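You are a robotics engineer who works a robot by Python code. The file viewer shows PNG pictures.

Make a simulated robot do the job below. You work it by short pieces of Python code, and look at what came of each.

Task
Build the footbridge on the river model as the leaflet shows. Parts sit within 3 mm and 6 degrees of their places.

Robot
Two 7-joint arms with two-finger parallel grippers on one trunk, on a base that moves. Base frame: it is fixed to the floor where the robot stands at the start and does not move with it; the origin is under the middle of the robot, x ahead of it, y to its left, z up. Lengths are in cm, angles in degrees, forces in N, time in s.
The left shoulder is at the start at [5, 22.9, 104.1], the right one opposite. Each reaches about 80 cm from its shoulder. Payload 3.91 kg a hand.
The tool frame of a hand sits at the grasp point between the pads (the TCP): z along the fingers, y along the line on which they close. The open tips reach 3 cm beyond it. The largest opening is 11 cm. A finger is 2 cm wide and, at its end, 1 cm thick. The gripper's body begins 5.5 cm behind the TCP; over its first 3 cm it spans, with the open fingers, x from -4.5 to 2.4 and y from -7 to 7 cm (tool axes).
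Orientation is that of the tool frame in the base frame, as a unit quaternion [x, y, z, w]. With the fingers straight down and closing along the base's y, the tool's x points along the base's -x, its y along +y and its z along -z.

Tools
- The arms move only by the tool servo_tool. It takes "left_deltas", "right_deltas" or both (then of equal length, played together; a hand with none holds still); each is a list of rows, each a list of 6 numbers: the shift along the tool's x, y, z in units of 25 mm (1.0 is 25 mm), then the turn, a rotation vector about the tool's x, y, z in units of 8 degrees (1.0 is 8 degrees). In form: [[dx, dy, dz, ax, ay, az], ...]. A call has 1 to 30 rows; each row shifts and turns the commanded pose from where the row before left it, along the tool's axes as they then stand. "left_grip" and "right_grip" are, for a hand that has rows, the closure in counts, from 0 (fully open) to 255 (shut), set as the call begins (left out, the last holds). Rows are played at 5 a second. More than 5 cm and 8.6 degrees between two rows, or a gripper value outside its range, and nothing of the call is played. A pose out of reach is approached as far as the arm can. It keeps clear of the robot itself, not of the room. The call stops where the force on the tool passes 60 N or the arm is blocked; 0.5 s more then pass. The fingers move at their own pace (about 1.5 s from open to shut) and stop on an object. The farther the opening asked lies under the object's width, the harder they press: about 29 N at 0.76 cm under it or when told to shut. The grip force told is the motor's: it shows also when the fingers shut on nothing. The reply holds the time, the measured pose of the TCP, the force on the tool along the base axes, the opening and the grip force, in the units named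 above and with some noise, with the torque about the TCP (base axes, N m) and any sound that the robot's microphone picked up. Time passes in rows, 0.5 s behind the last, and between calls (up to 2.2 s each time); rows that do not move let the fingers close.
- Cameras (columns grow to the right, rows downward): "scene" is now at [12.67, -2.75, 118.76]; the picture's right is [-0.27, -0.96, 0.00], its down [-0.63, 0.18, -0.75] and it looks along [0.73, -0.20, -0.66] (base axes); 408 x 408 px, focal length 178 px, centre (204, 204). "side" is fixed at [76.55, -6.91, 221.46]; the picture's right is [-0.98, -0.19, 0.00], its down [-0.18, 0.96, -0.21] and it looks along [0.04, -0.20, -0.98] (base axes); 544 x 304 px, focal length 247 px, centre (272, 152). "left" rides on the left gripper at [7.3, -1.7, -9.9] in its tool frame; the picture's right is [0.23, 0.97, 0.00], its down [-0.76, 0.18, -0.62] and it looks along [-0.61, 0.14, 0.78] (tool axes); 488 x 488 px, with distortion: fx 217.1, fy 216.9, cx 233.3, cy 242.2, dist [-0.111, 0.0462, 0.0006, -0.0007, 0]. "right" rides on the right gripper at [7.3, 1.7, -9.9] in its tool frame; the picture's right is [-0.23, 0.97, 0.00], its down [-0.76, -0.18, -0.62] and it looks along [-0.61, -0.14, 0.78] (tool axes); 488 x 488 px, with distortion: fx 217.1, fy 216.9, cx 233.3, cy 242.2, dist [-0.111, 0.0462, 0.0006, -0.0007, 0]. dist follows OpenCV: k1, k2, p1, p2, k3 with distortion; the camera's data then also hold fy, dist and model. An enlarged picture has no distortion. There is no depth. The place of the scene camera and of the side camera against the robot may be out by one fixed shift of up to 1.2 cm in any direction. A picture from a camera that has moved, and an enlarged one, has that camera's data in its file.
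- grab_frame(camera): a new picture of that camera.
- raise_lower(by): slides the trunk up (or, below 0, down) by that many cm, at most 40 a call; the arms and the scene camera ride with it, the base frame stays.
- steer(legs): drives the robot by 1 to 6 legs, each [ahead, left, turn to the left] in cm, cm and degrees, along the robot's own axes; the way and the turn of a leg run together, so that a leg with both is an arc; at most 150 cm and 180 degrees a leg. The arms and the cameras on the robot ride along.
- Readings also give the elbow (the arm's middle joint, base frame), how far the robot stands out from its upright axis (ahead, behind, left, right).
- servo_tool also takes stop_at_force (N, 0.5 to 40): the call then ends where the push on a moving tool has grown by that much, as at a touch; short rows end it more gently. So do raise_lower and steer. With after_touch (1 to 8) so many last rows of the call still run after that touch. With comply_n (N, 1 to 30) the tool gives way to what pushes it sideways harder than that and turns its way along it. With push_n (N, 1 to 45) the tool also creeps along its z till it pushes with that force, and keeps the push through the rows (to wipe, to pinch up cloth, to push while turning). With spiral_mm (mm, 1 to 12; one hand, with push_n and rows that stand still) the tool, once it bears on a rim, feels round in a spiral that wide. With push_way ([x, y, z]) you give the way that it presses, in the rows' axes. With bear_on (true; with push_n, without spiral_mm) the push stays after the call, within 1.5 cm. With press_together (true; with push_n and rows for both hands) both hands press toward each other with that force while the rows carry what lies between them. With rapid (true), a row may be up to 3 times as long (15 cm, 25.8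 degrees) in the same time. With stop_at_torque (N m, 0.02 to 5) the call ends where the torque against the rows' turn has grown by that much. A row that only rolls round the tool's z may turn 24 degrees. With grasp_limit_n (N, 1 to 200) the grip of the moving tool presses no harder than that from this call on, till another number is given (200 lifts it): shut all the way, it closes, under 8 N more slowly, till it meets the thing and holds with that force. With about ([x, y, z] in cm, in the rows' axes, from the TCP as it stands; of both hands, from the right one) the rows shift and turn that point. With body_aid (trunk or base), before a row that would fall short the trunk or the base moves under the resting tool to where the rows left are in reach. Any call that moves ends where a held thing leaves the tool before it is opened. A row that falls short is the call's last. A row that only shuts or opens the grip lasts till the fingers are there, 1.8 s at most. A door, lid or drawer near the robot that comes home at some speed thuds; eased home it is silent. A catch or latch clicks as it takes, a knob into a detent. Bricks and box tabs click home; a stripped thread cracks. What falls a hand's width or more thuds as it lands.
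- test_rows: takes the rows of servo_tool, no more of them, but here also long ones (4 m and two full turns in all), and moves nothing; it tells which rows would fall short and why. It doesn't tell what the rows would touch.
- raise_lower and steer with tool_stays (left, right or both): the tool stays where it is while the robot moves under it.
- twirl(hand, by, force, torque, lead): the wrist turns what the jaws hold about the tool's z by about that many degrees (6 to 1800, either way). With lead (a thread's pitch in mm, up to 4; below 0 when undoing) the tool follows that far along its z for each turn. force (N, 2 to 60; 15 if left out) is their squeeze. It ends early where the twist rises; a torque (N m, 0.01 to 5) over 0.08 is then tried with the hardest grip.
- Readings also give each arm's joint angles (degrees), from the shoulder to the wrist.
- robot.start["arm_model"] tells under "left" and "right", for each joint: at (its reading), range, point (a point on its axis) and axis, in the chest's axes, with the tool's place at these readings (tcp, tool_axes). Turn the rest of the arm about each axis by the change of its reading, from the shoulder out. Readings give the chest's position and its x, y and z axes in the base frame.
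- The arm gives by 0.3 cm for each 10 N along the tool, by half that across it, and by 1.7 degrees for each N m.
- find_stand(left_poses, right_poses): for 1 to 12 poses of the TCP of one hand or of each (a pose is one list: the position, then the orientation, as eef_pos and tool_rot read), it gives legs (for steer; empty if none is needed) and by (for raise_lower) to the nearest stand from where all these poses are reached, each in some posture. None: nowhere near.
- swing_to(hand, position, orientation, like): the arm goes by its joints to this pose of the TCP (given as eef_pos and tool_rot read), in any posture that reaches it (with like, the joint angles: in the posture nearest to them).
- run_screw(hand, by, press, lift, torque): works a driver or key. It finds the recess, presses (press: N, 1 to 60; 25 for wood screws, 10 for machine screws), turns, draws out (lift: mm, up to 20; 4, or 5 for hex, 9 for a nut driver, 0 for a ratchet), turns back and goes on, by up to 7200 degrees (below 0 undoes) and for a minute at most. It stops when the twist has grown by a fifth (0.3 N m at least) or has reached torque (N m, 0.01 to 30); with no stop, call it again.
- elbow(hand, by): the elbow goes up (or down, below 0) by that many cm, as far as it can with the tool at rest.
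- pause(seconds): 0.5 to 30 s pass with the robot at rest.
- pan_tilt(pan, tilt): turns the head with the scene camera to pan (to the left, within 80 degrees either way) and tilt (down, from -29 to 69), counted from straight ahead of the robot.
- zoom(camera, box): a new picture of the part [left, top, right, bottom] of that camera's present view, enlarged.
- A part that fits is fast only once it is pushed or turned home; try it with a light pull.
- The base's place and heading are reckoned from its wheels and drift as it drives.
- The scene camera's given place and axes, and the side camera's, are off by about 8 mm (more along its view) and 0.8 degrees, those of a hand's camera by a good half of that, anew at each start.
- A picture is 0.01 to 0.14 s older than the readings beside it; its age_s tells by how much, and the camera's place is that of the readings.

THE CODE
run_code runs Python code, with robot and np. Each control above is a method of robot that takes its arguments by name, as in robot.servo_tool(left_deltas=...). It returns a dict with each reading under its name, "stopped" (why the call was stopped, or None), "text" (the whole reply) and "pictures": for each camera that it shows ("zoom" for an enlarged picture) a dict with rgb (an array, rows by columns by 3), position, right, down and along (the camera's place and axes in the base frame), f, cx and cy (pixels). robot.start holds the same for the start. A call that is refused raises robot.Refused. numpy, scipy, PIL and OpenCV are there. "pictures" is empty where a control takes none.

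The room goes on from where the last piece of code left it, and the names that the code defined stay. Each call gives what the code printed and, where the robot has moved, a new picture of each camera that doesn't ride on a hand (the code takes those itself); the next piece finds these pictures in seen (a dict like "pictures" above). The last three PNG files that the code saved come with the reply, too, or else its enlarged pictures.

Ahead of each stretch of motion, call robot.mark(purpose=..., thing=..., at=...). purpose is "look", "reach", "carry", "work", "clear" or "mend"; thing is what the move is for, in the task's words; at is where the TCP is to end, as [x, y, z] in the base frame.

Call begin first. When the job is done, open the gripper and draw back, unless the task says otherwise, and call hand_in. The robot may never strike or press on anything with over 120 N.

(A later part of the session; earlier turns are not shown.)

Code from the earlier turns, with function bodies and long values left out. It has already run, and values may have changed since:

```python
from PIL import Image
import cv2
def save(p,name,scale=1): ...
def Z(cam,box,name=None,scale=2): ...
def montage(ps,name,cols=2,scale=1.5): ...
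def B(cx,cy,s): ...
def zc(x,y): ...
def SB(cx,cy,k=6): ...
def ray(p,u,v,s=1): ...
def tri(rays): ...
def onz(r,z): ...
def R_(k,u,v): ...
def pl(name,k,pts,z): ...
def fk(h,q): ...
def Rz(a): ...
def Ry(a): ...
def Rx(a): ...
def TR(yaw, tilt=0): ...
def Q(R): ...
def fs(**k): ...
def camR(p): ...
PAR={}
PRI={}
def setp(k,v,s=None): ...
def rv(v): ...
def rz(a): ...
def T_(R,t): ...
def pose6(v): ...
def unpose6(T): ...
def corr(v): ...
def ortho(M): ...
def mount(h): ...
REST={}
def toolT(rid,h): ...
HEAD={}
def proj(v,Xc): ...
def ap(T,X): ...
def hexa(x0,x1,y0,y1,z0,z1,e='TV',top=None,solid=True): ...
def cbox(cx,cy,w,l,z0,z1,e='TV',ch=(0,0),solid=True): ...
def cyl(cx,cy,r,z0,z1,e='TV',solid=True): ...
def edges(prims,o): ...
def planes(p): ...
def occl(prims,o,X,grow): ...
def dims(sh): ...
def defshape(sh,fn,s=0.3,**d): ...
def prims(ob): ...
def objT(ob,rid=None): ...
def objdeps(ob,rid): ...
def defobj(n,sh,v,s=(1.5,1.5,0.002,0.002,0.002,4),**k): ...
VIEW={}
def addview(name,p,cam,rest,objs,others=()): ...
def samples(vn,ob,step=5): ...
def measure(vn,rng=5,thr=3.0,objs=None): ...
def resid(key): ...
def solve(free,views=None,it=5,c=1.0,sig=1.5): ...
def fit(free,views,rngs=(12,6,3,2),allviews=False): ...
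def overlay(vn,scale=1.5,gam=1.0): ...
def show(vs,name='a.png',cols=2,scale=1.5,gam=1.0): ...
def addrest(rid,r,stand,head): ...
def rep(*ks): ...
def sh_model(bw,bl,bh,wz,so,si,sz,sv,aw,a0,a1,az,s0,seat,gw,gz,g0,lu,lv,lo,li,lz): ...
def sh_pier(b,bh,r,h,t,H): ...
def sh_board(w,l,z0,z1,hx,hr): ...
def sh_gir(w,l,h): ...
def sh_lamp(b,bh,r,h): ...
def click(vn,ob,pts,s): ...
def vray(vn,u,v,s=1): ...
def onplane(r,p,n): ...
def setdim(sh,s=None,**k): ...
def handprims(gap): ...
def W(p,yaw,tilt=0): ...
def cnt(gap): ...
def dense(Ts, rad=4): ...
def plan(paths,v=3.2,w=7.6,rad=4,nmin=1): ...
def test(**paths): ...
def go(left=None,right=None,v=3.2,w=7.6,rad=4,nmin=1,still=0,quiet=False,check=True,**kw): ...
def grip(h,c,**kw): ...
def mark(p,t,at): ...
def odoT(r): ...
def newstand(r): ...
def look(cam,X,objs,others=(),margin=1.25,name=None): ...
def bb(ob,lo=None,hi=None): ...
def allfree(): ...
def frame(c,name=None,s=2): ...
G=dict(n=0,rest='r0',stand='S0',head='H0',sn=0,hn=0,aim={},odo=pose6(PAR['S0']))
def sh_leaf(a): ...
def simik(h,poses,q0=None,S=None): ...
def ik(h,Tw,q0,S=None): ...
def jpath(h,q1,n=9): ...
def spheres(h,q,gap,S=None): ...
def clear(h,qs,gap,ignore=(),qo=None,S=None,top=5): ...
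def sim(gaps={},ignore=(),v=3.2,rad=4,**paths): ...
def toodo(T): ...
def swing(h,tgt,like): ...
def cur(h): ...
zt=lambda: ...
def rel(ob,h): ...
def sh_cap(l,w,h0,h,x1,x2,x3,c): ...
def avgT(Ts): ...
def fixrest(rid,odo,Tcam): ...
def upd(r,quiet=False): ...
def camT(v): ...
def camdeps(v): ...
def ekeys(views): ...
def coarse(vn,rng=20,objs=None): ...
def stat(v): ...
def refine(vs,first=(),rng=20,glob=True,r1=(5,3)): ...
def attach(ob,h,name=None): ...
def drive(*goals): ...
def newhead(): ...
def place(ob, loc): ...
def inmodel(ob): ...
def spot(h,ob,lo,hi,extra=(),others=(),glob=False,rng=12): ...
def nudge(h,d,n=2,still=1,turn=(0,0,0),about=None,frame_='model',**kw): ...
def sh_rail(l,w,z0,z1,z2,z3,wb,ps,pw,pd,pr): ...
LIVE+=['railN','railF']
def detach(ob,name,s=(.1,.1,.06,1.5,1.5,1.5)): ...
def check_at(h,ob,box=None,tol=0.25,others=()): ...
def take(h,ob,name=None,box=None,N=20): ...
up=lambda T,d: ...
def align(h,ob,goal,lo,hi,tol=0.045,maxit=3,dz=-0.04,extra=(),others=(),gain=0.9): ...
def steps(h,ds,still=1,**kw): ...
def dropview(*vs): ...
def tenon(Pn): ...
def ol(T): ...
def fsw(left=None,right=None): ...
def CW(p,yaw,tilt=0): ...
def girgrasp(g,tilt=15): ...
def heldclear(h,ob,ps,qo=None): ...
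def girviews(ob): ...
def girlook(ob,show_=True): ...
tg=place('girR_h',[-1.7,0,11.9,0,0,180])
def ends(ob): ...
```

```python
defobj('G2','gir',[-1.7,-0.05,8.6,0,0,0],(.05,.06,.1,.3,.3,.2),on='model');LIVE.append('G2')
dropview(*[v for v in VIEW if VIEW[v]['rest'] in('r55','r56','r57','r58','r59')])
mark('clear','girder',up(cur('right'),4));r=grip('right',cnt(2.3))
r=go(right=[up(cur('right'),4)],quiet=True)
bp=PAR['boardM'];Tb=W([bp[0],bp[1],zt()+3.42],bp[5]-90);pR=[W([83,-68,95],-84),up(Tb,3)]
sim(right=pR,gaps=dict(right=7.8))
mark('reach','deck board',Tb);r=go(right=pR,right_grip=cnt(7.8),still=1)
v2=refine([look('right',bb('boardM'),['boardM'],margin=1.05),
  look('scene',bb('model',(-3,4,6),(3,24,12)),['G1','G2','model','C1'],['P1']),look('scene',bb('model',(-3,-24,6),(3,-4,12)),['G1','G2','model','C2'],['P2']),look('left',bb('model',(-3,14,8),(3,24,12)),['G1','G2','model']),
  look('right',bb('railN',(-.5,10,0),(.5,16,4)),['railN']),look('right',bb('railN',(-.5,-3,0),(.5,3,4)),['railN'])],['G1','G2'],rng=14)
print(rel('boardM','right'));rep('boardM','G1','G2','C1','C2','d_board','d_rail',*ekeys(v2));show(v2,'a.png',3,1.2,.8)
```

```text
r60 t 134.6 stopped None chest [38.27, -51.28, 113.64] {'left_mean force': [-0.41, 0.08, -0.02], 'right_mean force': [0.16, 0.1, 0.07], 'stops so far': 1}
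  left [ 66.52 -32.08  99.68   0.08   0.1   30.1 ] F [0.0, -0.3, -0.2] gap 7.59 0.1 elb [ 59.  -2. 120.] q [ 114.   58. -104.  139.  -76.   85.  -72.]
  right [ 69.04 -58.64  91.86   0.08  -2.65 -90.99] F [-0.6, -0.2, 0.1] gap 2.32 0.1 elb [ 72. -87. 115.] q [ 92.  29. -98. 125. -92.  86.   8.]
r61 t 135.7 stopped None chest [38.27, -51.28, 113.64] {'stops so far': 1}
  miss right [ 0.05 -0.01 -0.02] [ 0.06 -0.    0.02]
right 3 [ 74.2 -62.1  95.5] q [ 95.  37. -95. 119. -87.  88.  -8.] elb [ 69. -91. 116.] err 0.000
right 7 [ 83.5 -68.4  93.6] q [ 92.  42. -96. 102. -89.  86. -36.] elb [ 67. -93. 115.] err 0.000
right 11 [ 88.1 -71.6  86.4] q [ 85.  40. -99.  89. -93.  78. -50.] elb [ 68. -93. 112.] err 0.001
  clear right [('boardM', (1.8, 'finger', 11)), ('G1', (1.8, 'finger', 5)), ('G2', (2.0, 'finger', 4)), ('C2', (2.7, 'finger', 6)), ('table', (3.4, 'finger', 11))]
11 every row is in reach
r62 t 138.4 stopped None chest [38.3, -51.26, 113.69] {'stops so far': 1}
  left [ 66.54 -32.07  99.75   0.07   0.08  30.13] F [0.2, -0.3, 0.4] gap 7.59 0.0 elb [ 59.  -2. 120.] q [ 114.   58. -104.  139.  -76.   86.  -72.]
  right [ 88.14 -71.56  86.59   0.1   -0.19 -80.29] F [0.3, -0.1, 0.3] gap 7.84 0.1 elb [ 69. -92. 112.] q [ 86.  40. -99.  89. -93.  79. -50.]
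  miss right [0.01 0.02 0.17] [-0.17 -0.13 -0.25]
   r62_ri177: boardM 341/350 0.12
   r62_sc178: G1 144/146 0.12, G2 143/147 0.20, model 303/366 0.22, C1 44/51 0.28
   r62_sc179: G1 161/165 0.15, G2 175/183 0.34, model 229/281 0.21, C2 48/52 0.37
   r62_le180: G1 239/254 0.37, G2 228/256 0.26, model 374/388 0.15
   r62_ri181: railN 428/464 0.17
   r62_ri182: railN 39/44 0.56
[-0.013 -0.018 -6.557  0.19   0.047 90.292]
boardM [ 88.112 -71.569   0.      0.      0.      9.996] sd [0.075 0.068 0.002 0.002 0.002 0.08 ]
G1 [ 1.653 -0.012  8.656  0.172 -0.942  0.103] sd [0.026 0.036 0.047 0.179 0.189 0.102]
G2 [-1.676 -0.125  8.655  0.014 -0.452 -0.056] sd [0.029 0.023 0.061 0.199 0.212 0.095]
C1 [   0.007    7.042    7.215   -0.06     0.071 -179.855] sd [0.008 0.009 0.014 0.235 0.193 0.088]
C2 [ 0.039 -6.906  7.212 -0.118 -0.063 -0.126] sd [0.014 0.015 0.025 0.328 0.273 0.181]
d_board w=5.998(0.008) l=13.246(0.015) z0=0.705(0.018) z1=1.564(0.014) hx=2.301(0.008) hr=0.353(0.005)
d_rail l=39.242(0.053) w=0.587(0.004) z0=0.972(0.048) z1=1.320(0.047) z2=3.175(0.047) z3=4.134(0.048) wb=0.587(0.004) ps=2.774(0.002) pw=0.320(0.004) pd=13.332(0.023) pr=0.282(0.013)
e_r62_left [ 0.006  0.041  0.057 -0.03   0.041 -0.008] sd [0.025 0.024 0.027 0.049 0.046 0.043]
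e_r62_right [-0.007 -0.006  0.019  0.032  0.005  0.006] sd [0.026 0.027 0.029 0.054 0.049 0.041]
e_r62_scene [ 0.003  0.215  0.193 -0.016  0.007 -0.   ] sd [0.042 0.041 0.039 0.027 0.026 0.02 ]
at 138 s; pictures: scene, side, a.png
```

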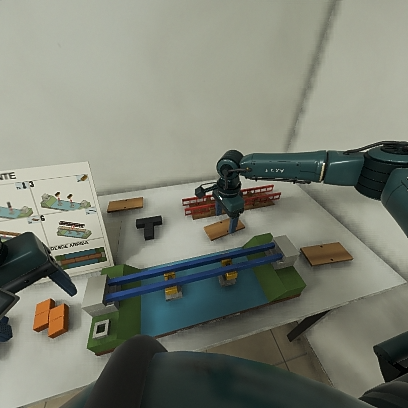

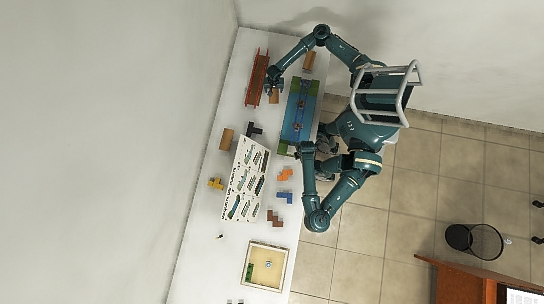

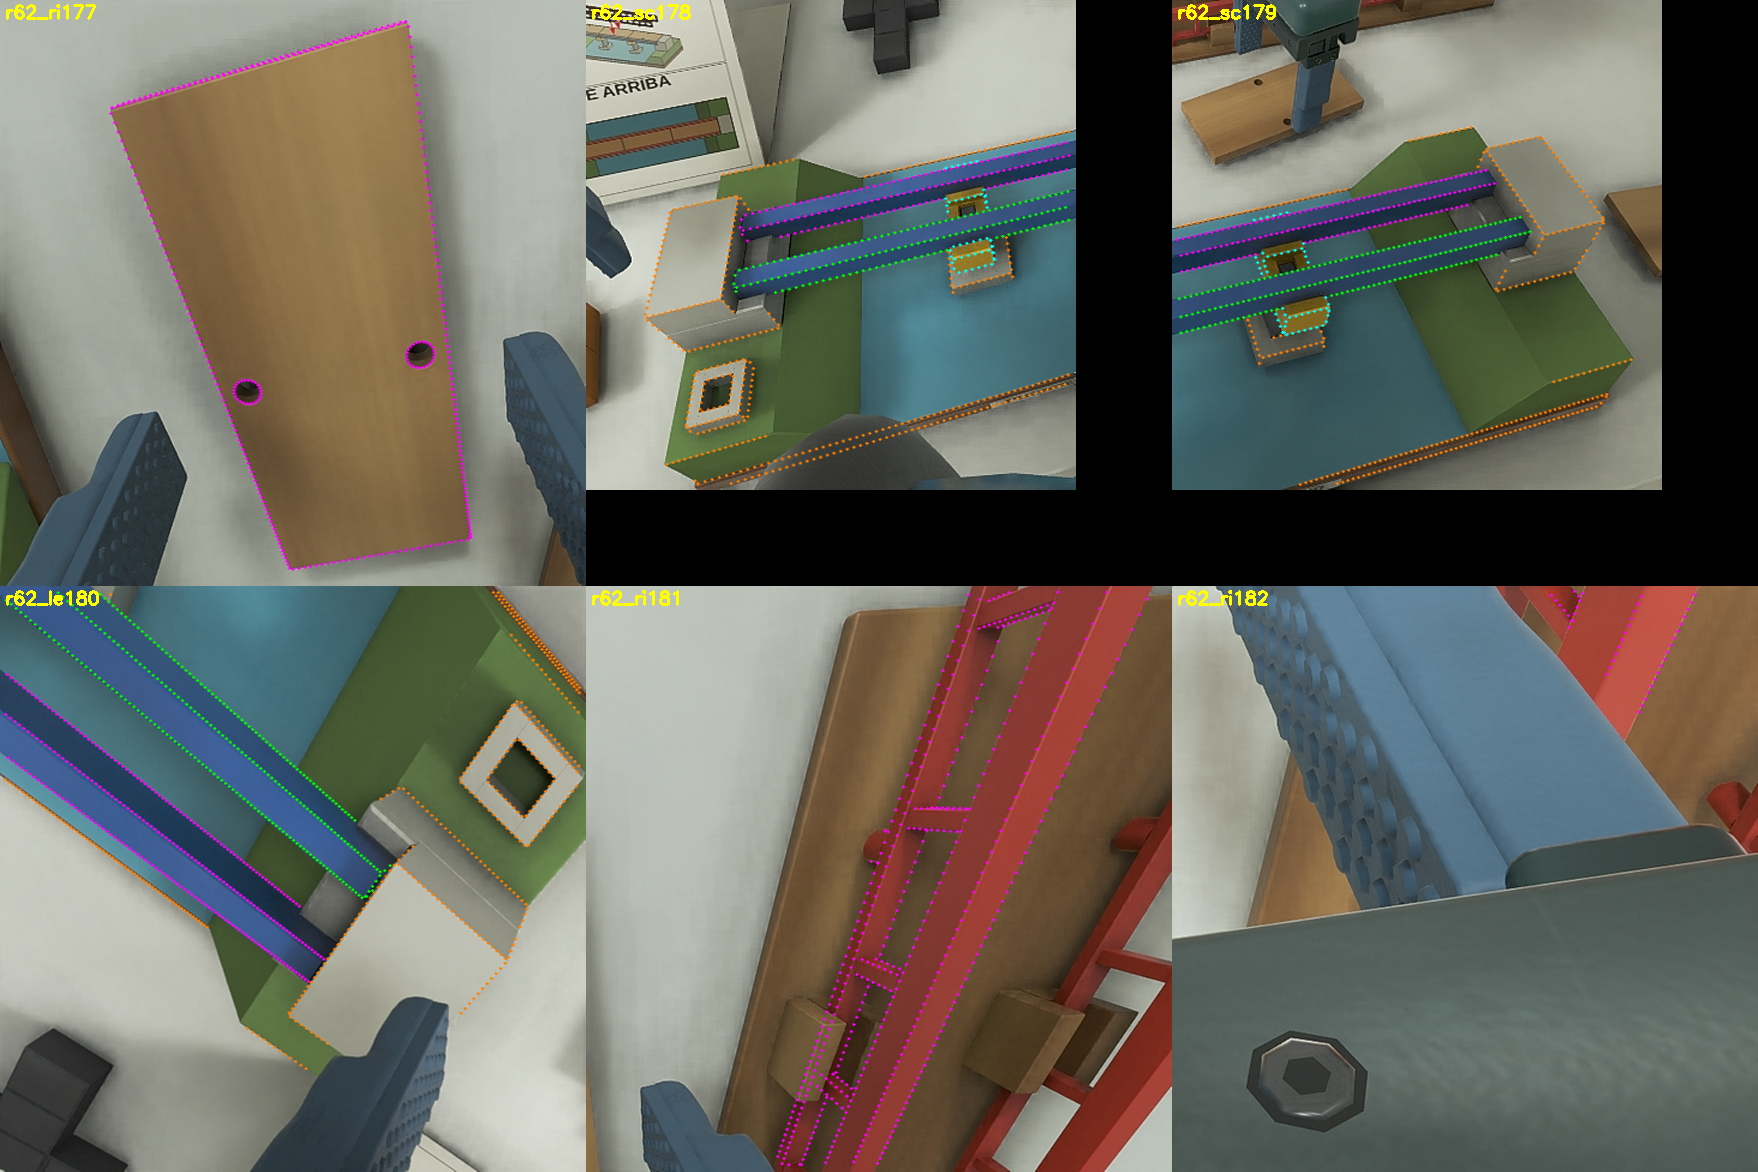

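```python
_fix0=fixrest
def fixrest(rid,odo,Tcam):
    _fix0(rid,odo,Tcam);d=np.array(REST[rid]['r']['chest position'])-odo[:3,3]
    setp('e_%s_scene'%rid,np.r_[HEAD[REST[rid]['head']][:3,:3].T@d,0,0,0],[.08]*3+[.03]*3)
for rid in REST:
    if REST[rid]['stand']==G['stand']:
        PRI['e_%s_scene'%rid][0][:3]=HEAD[G['head']][:3,:3].T@(np.array(REST[rid]['r']['chest position'])-G['odo'][:3,3])
dropview('r62_ri182')
bp=PAR['boardM'];Tb=W([bp[0],bp[1],zt()+3.4],bp[5]-90);r=go(right=[Tb],v=1.6,quiet=True)
va=check_at('right','boardM');vb=take('right','boardM',N=25)
db=dims('board');ZB=10.4-db['z0']
tg=place('boardM_h',[0,-13.33,ZB+1.3,0,0,0]);pR=[up(cur('right'),12.5),up(tg,2.2),tg]
sim(right=pR,rad=3);heldclear('right','boardM_h',plan(dict(right=pR),rad=3)[1]['right'])
mark('carry','deck board',up(tg,-1.3));r=go(right=pR,rad=3,still=2)
def boardlook(ob,v0,glob=False,prev=()):
    oth=['P1','P2','C1','C2','G1','G2'];prev=list(prev)
    vs=refine([look('right',bb('model',(-8.3,v0-8,2),(8.3,v0+8,11)),[ob,'model']+prev,oth,margin=.8),look('right',bb(ob,(-3,2,0),(3,9,1.6)),[ob]+prev+['C1','C2'],['G1','G2','model']),look('right',bb(ob,(-3,-9,0),(3,-2,1.6)),[ob,'model']+prev,oth),
      look('scene',bb('model',(-3,v0-10,7),(3,v0-3,13)),[ob,'model']+prev,oth),look('scene',bb('model',(-3,v0+3,7),(3,v0+10,13)),[ob,'model']+prev,oth)],[ob],rng=10,glob=glob)
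    m=inmodel(ob);T=pose6(m);print('board',m,'underside ends',ap(T,[0,-6.62,.7]),ap(T,[0,6.62,.7]),'hand',np.round(PAR[ob],2));show(vs,'a.png',3,1.15,.85);return vs
v2=boardlook('boardM_h',-13.33,True);rep('d_board')
```

```text
r63 t 139.7 stopped None chest [38.31, -51.26, 113.69] {'stops so far': 1}
  miss right [ 0.05  0.04 -0.03] [-0.07  0.32  0.21]
   r63_ri183: boardM 265/309 0.12
rel [ 0.091  0.046 -3.321  0.028 -0.333 89.789]
boardM_h [ 0.0905  0.0458 -3.3206  0.0276 -0.3331 89.7888]
r64 t 140.8 stopped None chest [38.31, -51.26, 113.69] {'left_mean force': [0.09, -0.21, 0.09], 'right_mean force': [0.07, 0.36, 0.22], 'stops so far': 1}
  left [ 66.54 -32.06  99.75   0.08   0.1   30.12] F [-0.5, 0.6, 0.2] gap 7.59 0.1 elb [ 59.  -2. 120.] q [ 114.   58. -104.  139.  -76.   86.  -72.]
  right [ 88.11 -71.52  83.45  -0.34   0.03 -79.8 ] F [-0.1, -0.1, -0.5] gap 5.99 23.0 elb [ 69. -91. 110.] q [  83.   39. -100.   86.  -95.   76.  -51.]
   r64_ri184: boardM_h 259/278 0.12
boardM_h [ 0.105 -0.011 -3.407  0.052 -0.332 89.795] sd [0.005 0.008 0.013 0.141 0.35  0.063]
right 4 [ 88.1 -71.5  92.8] q [ 91.  41. -96.  90. -89.  85. -50.] elb [ 67. -93. 114.] err 0.000
right 8 [ 78.3 -71.7  96.3] q [ 96.  53. -94. 115. -86.  89. -31.] elb [ 63. -98. 116.] err 0.000
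right 12 [ 70.5 -71.8  94.4] q [ 94.  60. -96. 133. -90.  87. -16.] elb [  60. -100.  115.] err 0.001
  clear right [('table', (0.4, 'finger', 0)), ('G1', (1.0, 'finger', 12)), ('G2', (1.0, 'finger', 12)), ('railN', (3.9, 'body', 0)), ('C2', (4.1, 'finger', 12))]
12 every row is in reach
  held boardM_h [('model', (0.5, 12)), ('G1', (1.3, 12)), ('G2', (1.3, 12)), ('C2', (2.6, 12)), ('P2', (3.5, 12))]
r65 t 143.7 stopped None chest [38.19, -51.1, 113.79] {'left_mean force': [-0.02, 0.0, 0.13], 'right_mean force': [-0.01, -0.14, -0.94], 'stops so far': 1}
  left [ 66.49 -32.01  99.71   0.08   0.12  30.1 ] F [0.1, 0.7, -0.3] gap 7.59 0.1 elb [ 59.  -3. 121.] q [ 114.   58. -104.  139.  -76.   85.  -72.]
  right [ 70.34 -71.94  94.29   0.11   0.23 -90.58] F [-1.1, 0.1, -1.0] gap 5.99 22.4 elb [ 62. -99. 115.] q [ 94.  60. -96. 133. -90.  87. -16.]
  miss right [-0.18 -0.12 -0.12] [ 0.27 -0.45  0.2 ]
   r65_ri185: boardM_h 211/251 0.13, model 237/244 0.16
   r65_ri186: boardM_h 171/219 0.22, C2 62/72 0.52
   r65_ri187: boardM_h 224/235 0.16, model 0/5 9.00
   r65_sc188: boardM_h 40/66 0.38, model 74/79 0.15
   r65_sc189: boardM_h 57/97 0.15, model 70/72 0.15
board [ -0.171 -13.327  10.956   0.383   0.132   0.158] underside ends [ -0.1512 -19.9515  11.6117] [-0.1876 -6.7118 11.7002] hand [ 0.08 -0.01 -3.38  0.19  0.05 89.77]
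d_board w=5.993(0.007) l=13.231(0.014) z0=0.720(0.017) z1=1.566(0.013) hx=2.298(0.005) hr=0.350(0.003)
at 144 s; pictures: scene, side, a.png
```

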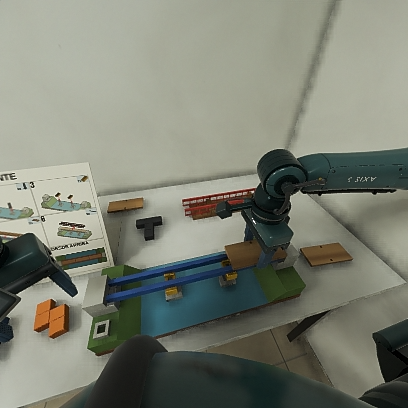

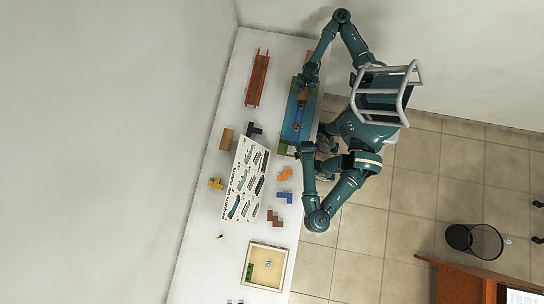

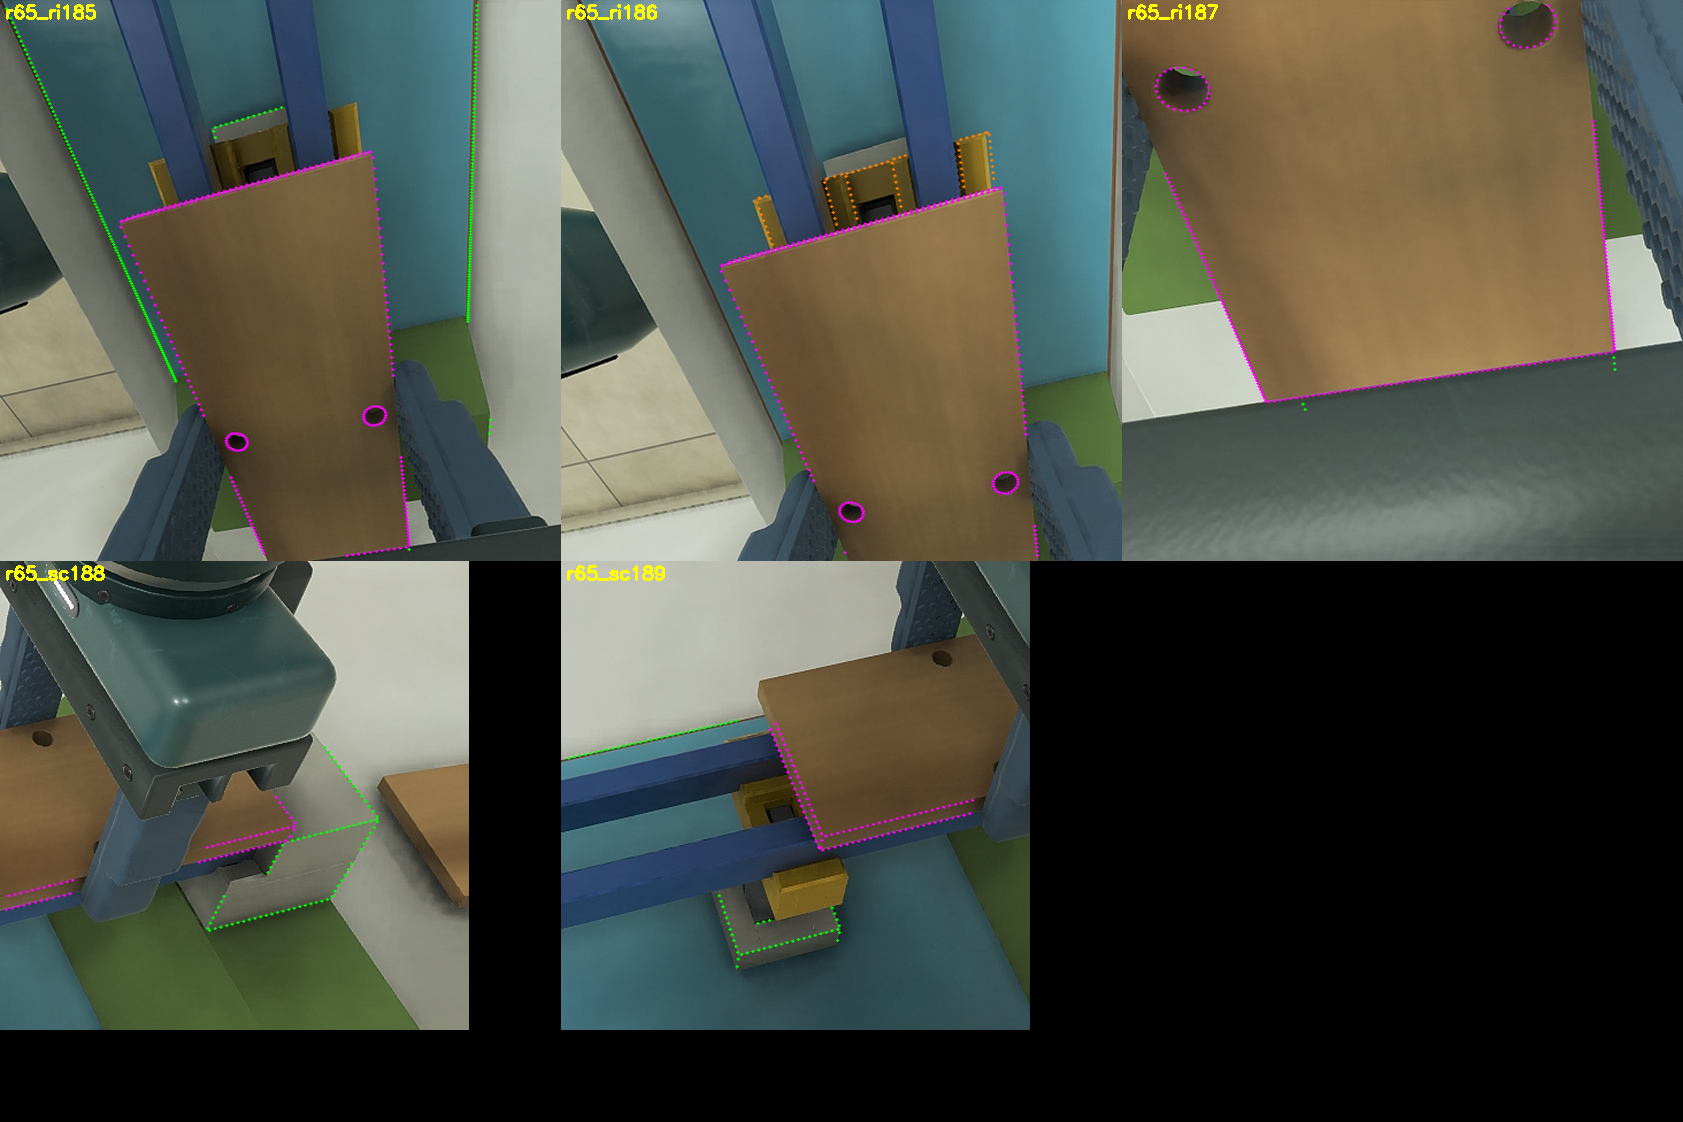

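```python
def handprims(gap):
    g=gap/2;L=[]
    for s in(-1,1):
        for (z0,z1,th) in[(0.9,3.0,1.0),(-5.6,0.9,1.4)]:
            ys=sorted([s*g,s*(g+th)]);L.append(hexa(-1,1,ys[0],ys[1],z0,z1,''))
    L+=[hexa(-2.3,2.3,-5.55,5.55,-12,-5.7,''),hexa(-4,2,-5.55,5.55,-12,-7.6,''),cyl(0,0,4.6,-24,-11,''),hexa(-6,0,-1.8,1.8,-11,-7.5,'')]
    return L
refine(v2+va+vb,['boardM_h'],rng=0);rep('d_board');m=inmodel('boardM_h');print(m)
r=nudge('right',[-m[0]*.9,(-13.33-m[1])*.9,10.58-m[2]],n=2,still=2)
v2=boardlook('boardM_h',-13.33)
```

```text
r65_ri185: boardM_h 200/240 0.09, model 236/243 0.17
   r65_ri186: boardM_h 175/219 0.15, C2 62/72 0.52
   r65_ri187: boardM_h 164/169 0.10
   r65_sc188: boardM_h 36/65 0.25, model 72/77 0.16
   r65_sc189: boardM_h 55/98 0.20, model 70/72 0.16
   r63_ri183: boardM 260/281 0.07
   r64_ri184: boardM_h 230/251 0.12
d_board w=5.990(0.007) l=13.237(0.014) z0=0.721(0.017) z1=1.567(0.013) hx=2.294(0.005) hr=0.350(0.003)
[ -0.161 -13.335  10.972   0.219  -0.38    0.167]
r66 t 144.6 stopped None chest [38.2, -51.1, 113.79] {'left_mean force': [-0.08, 0.53, -0.04], 'right_mean force': [-0.18, 0.41, -0.5], 'stops so far': 1}
  asked [ 0.145  0.005 -0.392] moved [ 0.12  0.05 -0.54] F [-0.6, 0.5, -0.2] tq [-0.02, 0.0, 0.01] gap 5.99
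   r66_ri190: boardM_h 193/237 0.15, model 238/242 0.18
   r66_ri191: boardM_h 172/219 0.27, C2 59/70 0.37
   r66_ri192: boardM_h 165/169 0.13
   r66_sc193: boardM_h 37/63 0.21, model 75/77 0.20
   r66_sc194: boardM_h 65/96 0.19, model 67/70 0.16
board [ -0.019 -13.267  10.521   0.238  -0.417   0.18 ] underside ends [ -0.0032 -19.8898  11.1935] [-0.045  -6.65   11.2485] hand [ 0.08 -0.   -3.36  0.01 -0.53 89.78]
at 145 s; pictures: scene, side, a.png
```

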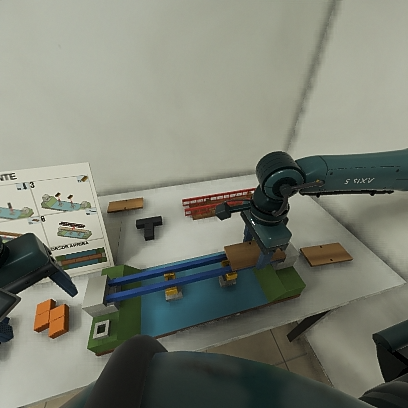

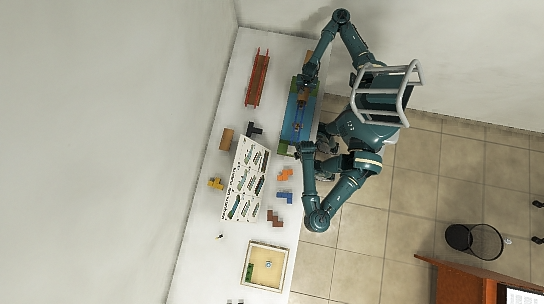

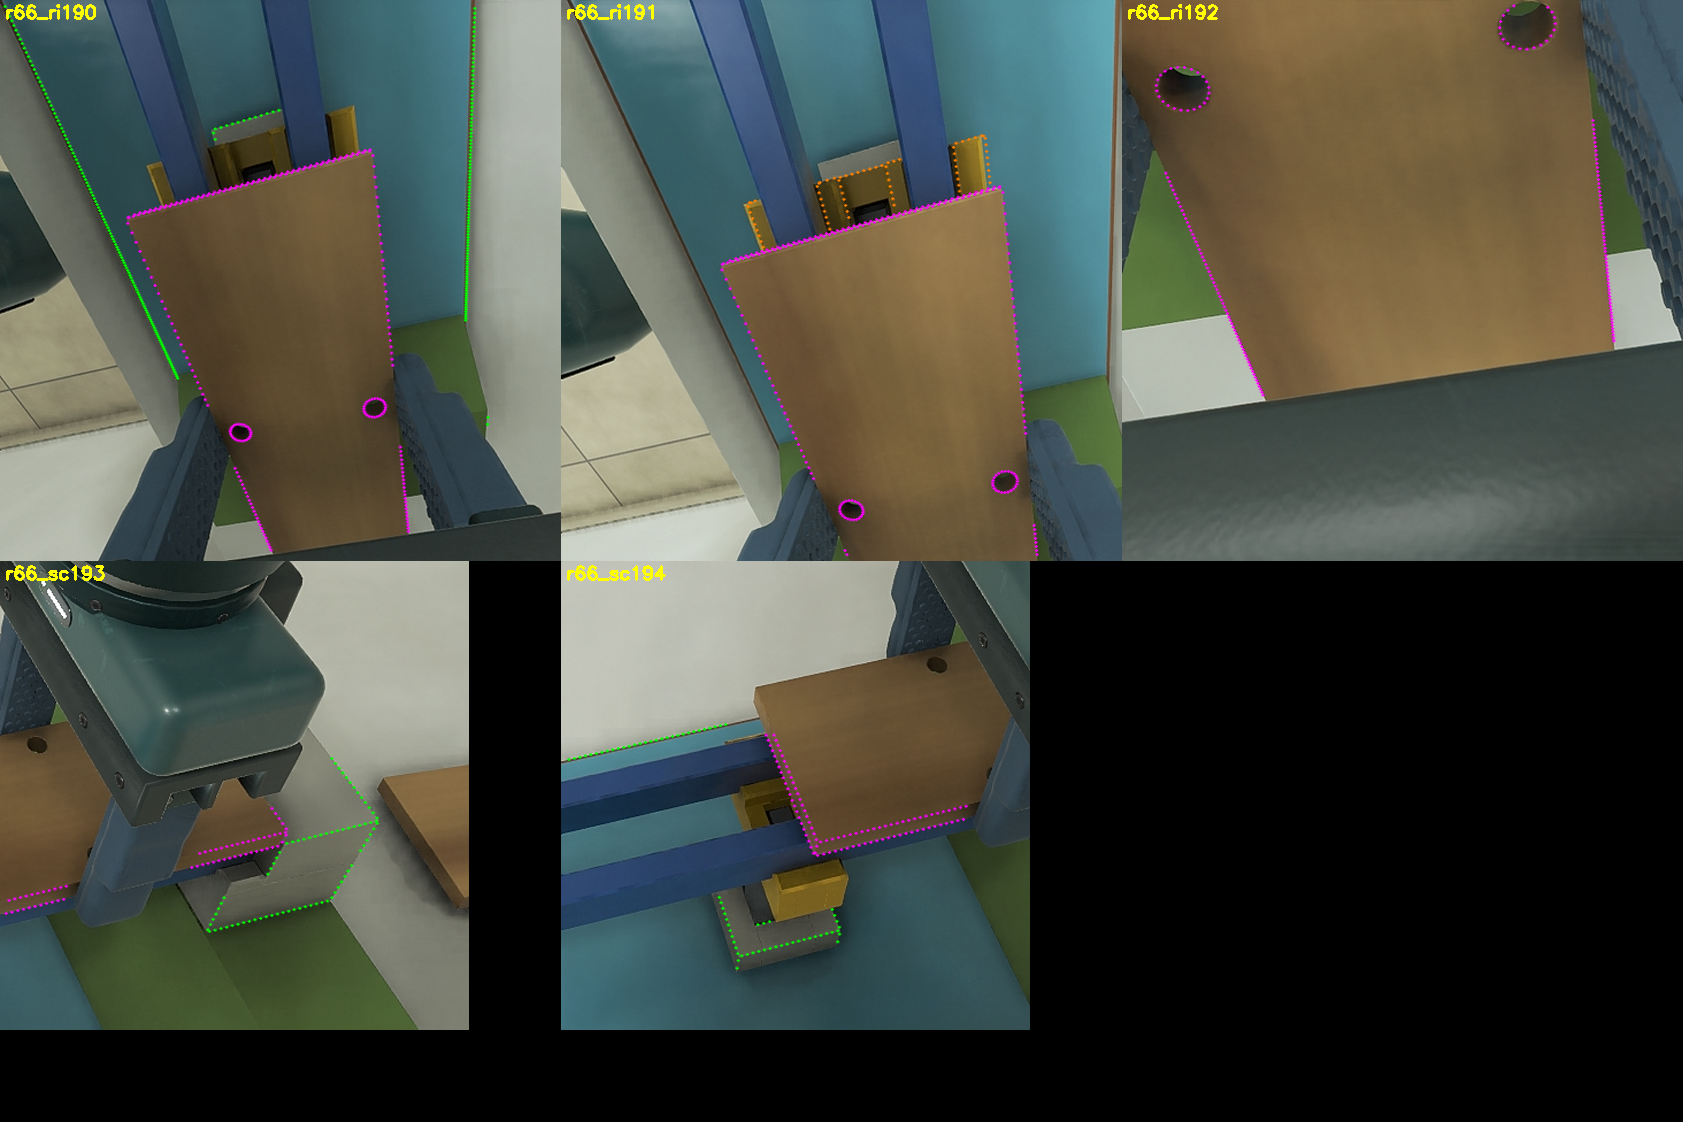

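```python
r=steps('right',[[0.005,-0.005,-0.12]]*2+[[0,-0.014,-0.16]]*5,stop_at_force=4)
v2=boardlook('boardM_h',-13.33)
```

```text
r67 t 146.5 stopped stopped in row 7 (right hand): the force on the tool changed by as much as was asked; the commanded pose now lies on the row's line, as far along as the tool got chest [38.19, -51.1, 113.79] {'stops so far': 1}
  asked [ 0.01 -0.08 -1.04] moved [ 0.02 -0.13 -0.75] F [0.2, 0.0, 0.5] tq [-0.02, 0.01, 0.02] gap 5.99
   r67_ri195: boardM_h 209/224 0.18, model 239/243 0.24
   r67_ri196: boardM_h 175/219 0.40, C2 69/79 0.33
   r67_ri197: boardM_h 164/168 0.13
   r67_sc198: boardM_h 36/59 0.33, model 69/71 0.22
   r67_sc199: boardM_h 68/93 0.20, model 68/70 0.15
board [ -0.011 -13.387   9.761   0.041  -0.389   0.192] underside ends [  0.0064 -20.0075  10.4562] [-0.038  -6.7676 10.4657] hand [ 0.08 -0.   -3.36 -0.17 -0.49 89.79]
at 147 s; pictures: scene, side, a.png
```

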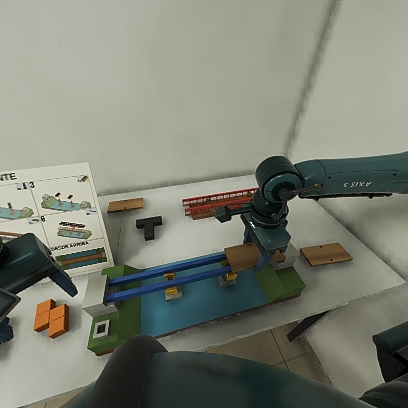

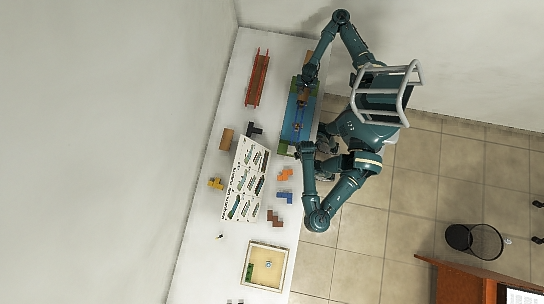

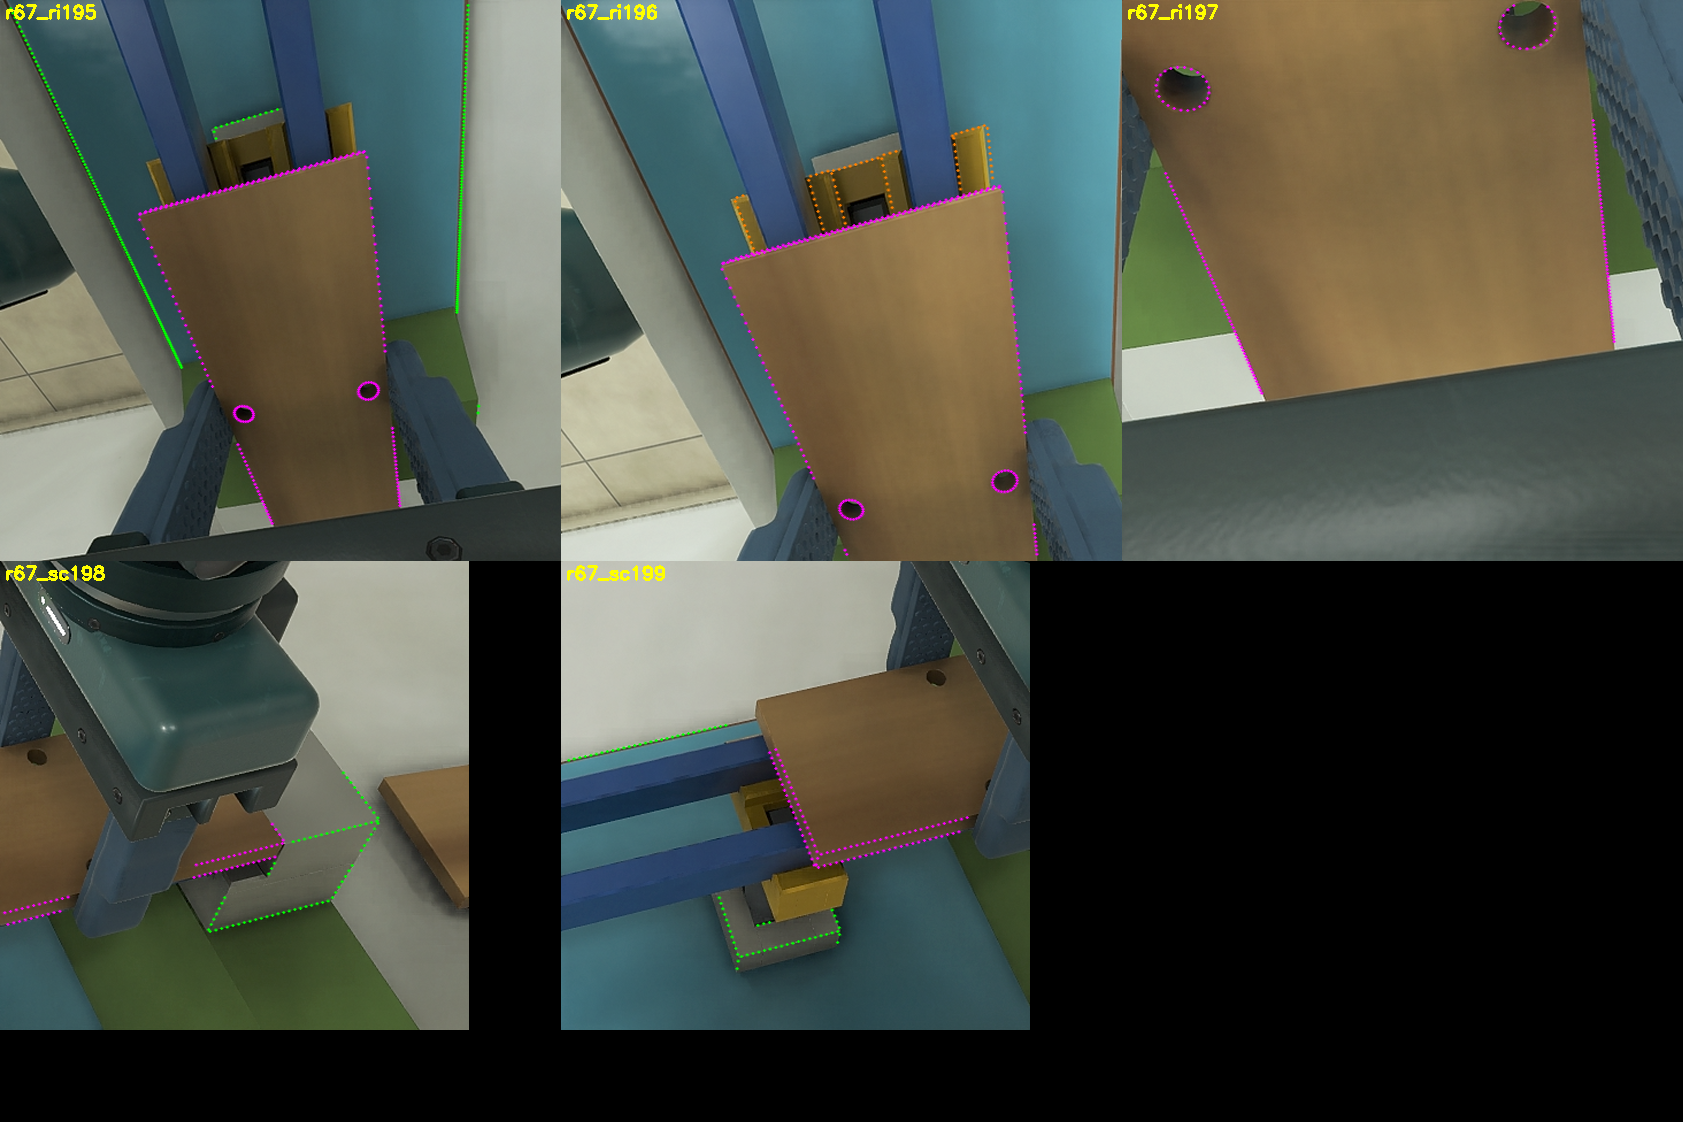

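```python
detach('boardM_h','D1');mark('clear','deck board',up(cur('right'),6));r=grip('right',cnt(7.6))
r=go(right=[up(cur('right'),6)],quiet=True,still=1)
OTH=['P1','P2','C1','C2','G1','G2']
v2=refine([look('right',bb('model',(-8.3,-24,2),(8.3,-5,11)),['D1','model'],OTH,margin=.85),look('right',bb('D1',(-3,-10,0),(3,1,1.6)),['D1','model'],OTH),look('scene',bb('D1',(-4,-11,0),(4,7,1.6)),['D1','model'],OTH)],['D1'],rng=10);rep('D1','d_board','d_model')
bf=PAR['boardF'];mark('reach','deck board',[bf[0],bf[1],83.5]);r=drive((40,-36.4,25))
v3=[look('right',bb('model',(-8,5,1),(8,24,11)),['model'],OTH),look('scene',bb('model',(-8,-24,0),(8,-4,11)),['model','D1'],OTH),look('scene',bb('railN',(-2,0,0),(7,20,4)),['railN','railF'],['leaf']),look('scene',bb('boardF',(-14,-10,0),(6,10,4)),['boardF'],['leaf']),look('scene',bb('lamp'),['lamp'],['leaf'])]
v3=[v for v in v3 if v];show(v2+v3,'a.png',4,0.95)
```

```text
r68 t 147.3 stopped None chest [38.2, -51.1, 113.79] {'left_mean force': [0.23, -0.14, 0.13], 'right_mean force': [-0.35, 0.31, 0.01], 'stops so far': 1}
  left [ 66.5  -32.01  99.72   0.1    0.15  30.09] F [0.3, -1.3, -0.4] gap 7.59 0.1 elb [ 59.  -3. 121.] q [ 114.   58. -104.  139.  -76.   85.  -72.]
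  right [ 70.5  -71.93  93.16   0.04   0.25 -90.53] F [-0.5, -0.2, 0.0] gap 7.56 0.0 elb [ 62. -99. 115.] q [ 93.  60. -97. 133. -92.  85. -16.]
r69 t 148.5 stopped None chest [38.2, -51.09, 113.79] {'stops so far': 1}
  miss right [0.05 0.1  0.04] [ 0.02 -0.03 -0.03]
   r69_ri200: D1 282/285 0.12, model 211/240 0.42
   r69_ri201: D1 249/248 0.13, model 90/108 0.43
   r69_sc202: D1 185/208 0.15, model 150/188 0.34
D1 [  0.007 -13.325   9.817   0.194  -0.069   0.223] sd [0.009 0.02  0.021 0.12  0.225 0.057]
d_board w=5.988(0.006) l=13.237(0.012) z0=0.748(0.016) z1=1.570(0.013) hx=2.293(0.003) hr=0.349(0.002)
d_model bw=16.672(0.010) bl=47.811(0.029) bh=1.711(0.008) wz=1.645(0.011) so=3.999(0.003) si=2.080(0.004) sz=2.901(0.009) sv=6.995(0.005) aw=5.967(0.006) a0=20.048(0.011) a1=23.759(0.013) az=11.207(0.010) s0=18.608(0.012) seat=8.550(0.300) gw=16.529(0.012) gz=5.989(0.010) g0=15.000(0.300) lu=-5.975(0.005) lv=21.182(0.012) lo=2.598(0.005) li=1.451(0.007) lz=7.210(0.012)
legs [[6.1, 14.3, 24.2]]
r70 t 150.6 stopped None chest [40.79, -36.17, 113.91] {'stops so far': 1}
  left [58.8  -6.92 99.74  0.01  0.13 54.  ] F [-0.1, 0.5, -0.2] gap 7.59 0.0 elb [ 40.  17. 121.] q [ 114.   58. -104.  139.  -76.   85.  -72.]
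  right [ 78.7  -41.75  99.21  -0.03   0.14 -66.7 ] F [1.2, 0.0, -0.1] gap 7.56 0.0 elb [ 81. -71. 117.] q [ 99.  60. -91. 132. -82.  92. -16.]
stand [ 40.0373 -36.6894 114.0109   0.       0.      24.4584]
at 151 s; pictures: scene, side, a.png
```

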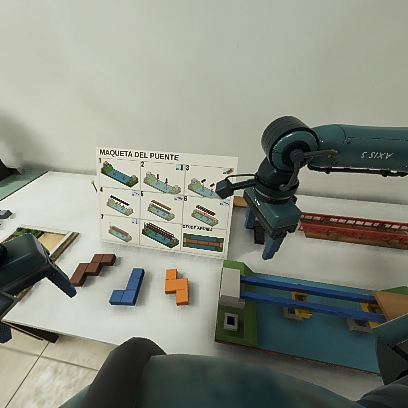

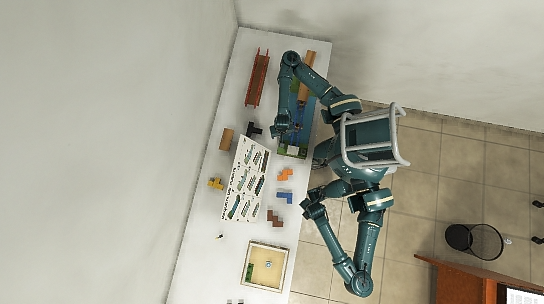

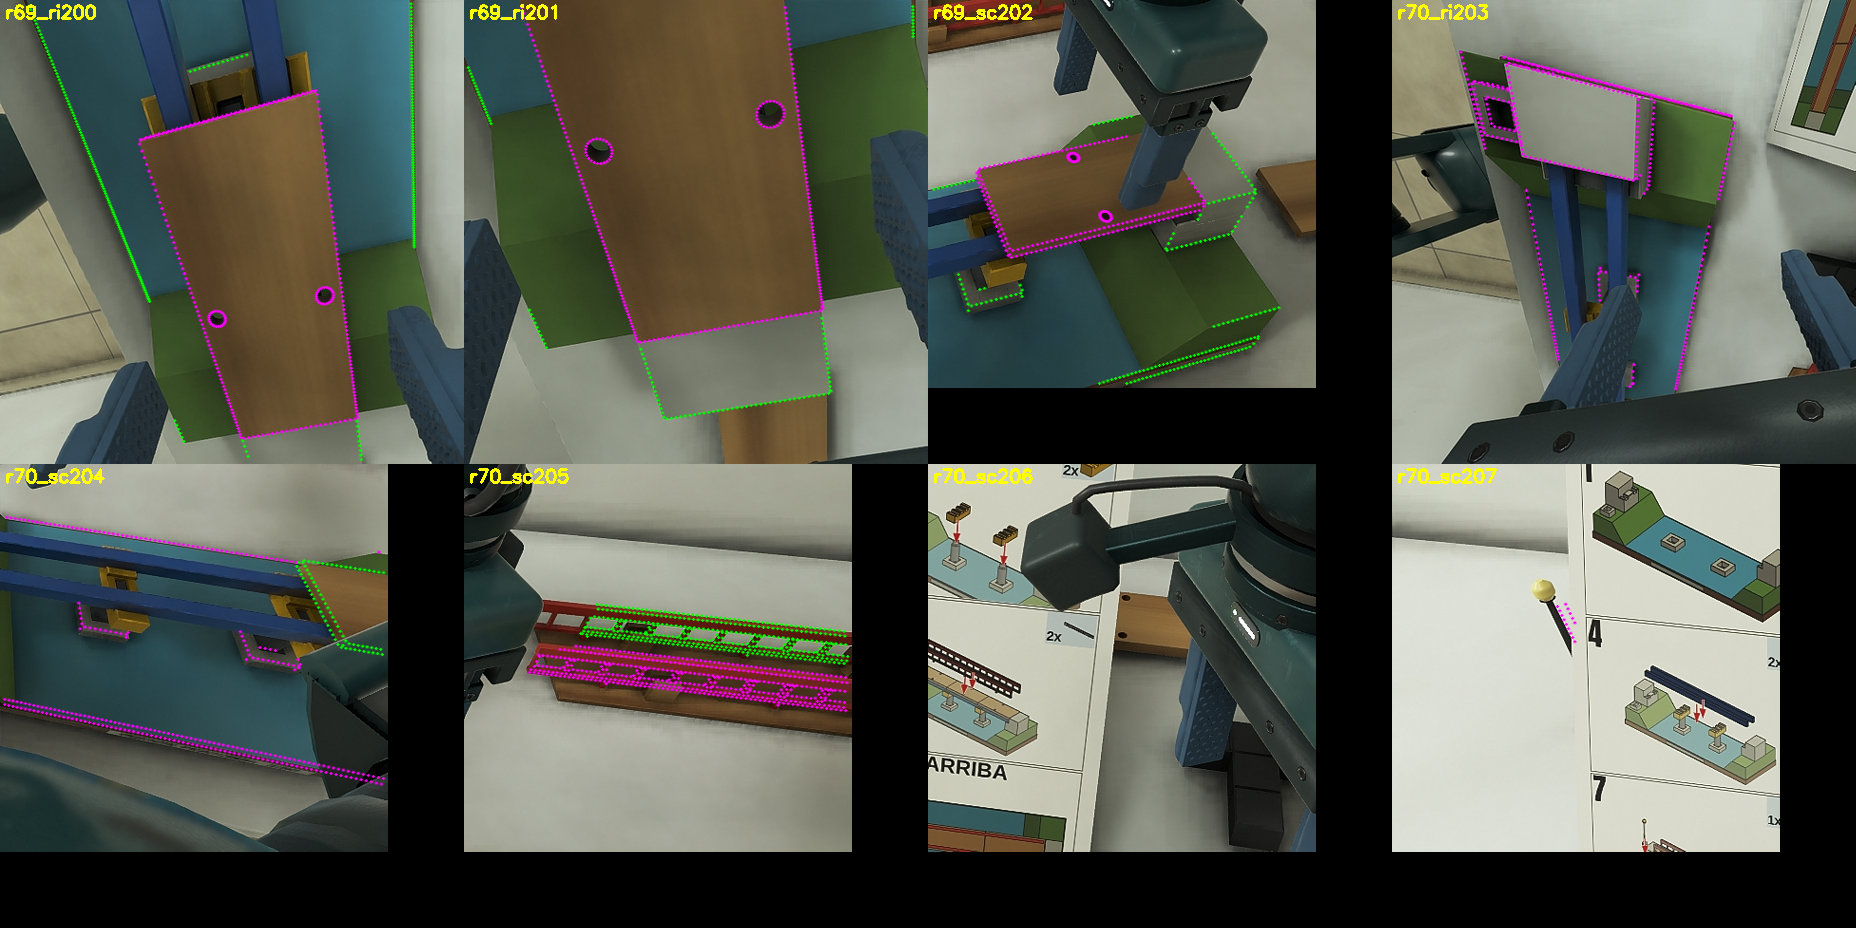

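```python
def crop(vn,box,s,ov=False,gam=1):
    im=overlay(vn,s,gam) if ov else cv2.resize(((VIEW[vn]['rgb']/255.)**gam*255).astype(np.uint8),None,fx=s,fy=s,interpolation=cv2.INTER_CUBIC)
    return im[int(box[1]*s):int(box[3]*s),int(box[0]*s):int(box[2]*s)]
Image.fromarray(np.concatenate([crop('r69_sc202',(200,140,360,280),5,gam=.7),crop('r69_sc202',(200,140,360,280),5,True,.7)],1)).save('a.png')
Image.fromarray(np.concatenate([crop('r69_ri201',(160,280,420,460),3.2,gam=.7),crop('r69_ri201',(160,280,420,460),3.2,True,.7)],1)).save('b.png')
vq=look('scene',bb('D1',(-4,4,-2),(3,8,1.6)),['D1','G1','G2'],['C2'])
Image.fromarray(np.concatenate([crop(vq,(0,0,408,408),2,gam=.7),crop('r67_sc198',(120,120,324,324),4,gam=.7)],1)).save('c.png')
rep(*[k for k in ekeys(VIEW) if np.abs(PAR[k]-PRI[k][0]).max()>0.1]);rep('m_right','m_left')
```

```text
e_r44_right [-0.011  0.009 -0.013 -0.132  0.014 -0.044] sd [0.021 0.019 0.023 0.041 0.051 0.038]
e_r52_right [-0.003 -0.02   0.166  0.022 -0.003 -0.042] sd [0.06  0.033 0.05  0.058 0.06  0.045]
e_r54_right [-0.041  0.043  0.006 -0.165 -0.019 -0.031] sd [0.02  0.018 0.021 0.037 0.05  0.033]
e_r62_scene [ 0.013  0.189  0.253 -0.021 -0.001  0.006] sd [0.036 0.034 0.033 0.027 0.026 0.02 ]
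e_r65_right [ 0.066  0.001 -0.045  0.117 -0.01   0.017] sd [0.02  0.02  0.022 0.041 0.052 0.045]
e_r67_right [ 0.003 -0.012  0.036  0.108 -0.046  0.029] sd [0.019 0.02  0.022 0.041 0.052 0.045]
m_right [-0.317 -0.093  0.531 -0.037 -0.252 -0.384] sd [0.017 0.013 0.027 0.026 0.029 0.034]
m_left [ 0.163  0.105 -0.439  0.885 -0.31   0.228] sd [0.02  0.019 0.03  0.036 0.037 0.039]
at 151 s; pictures: a.png, b.png, c.png
```

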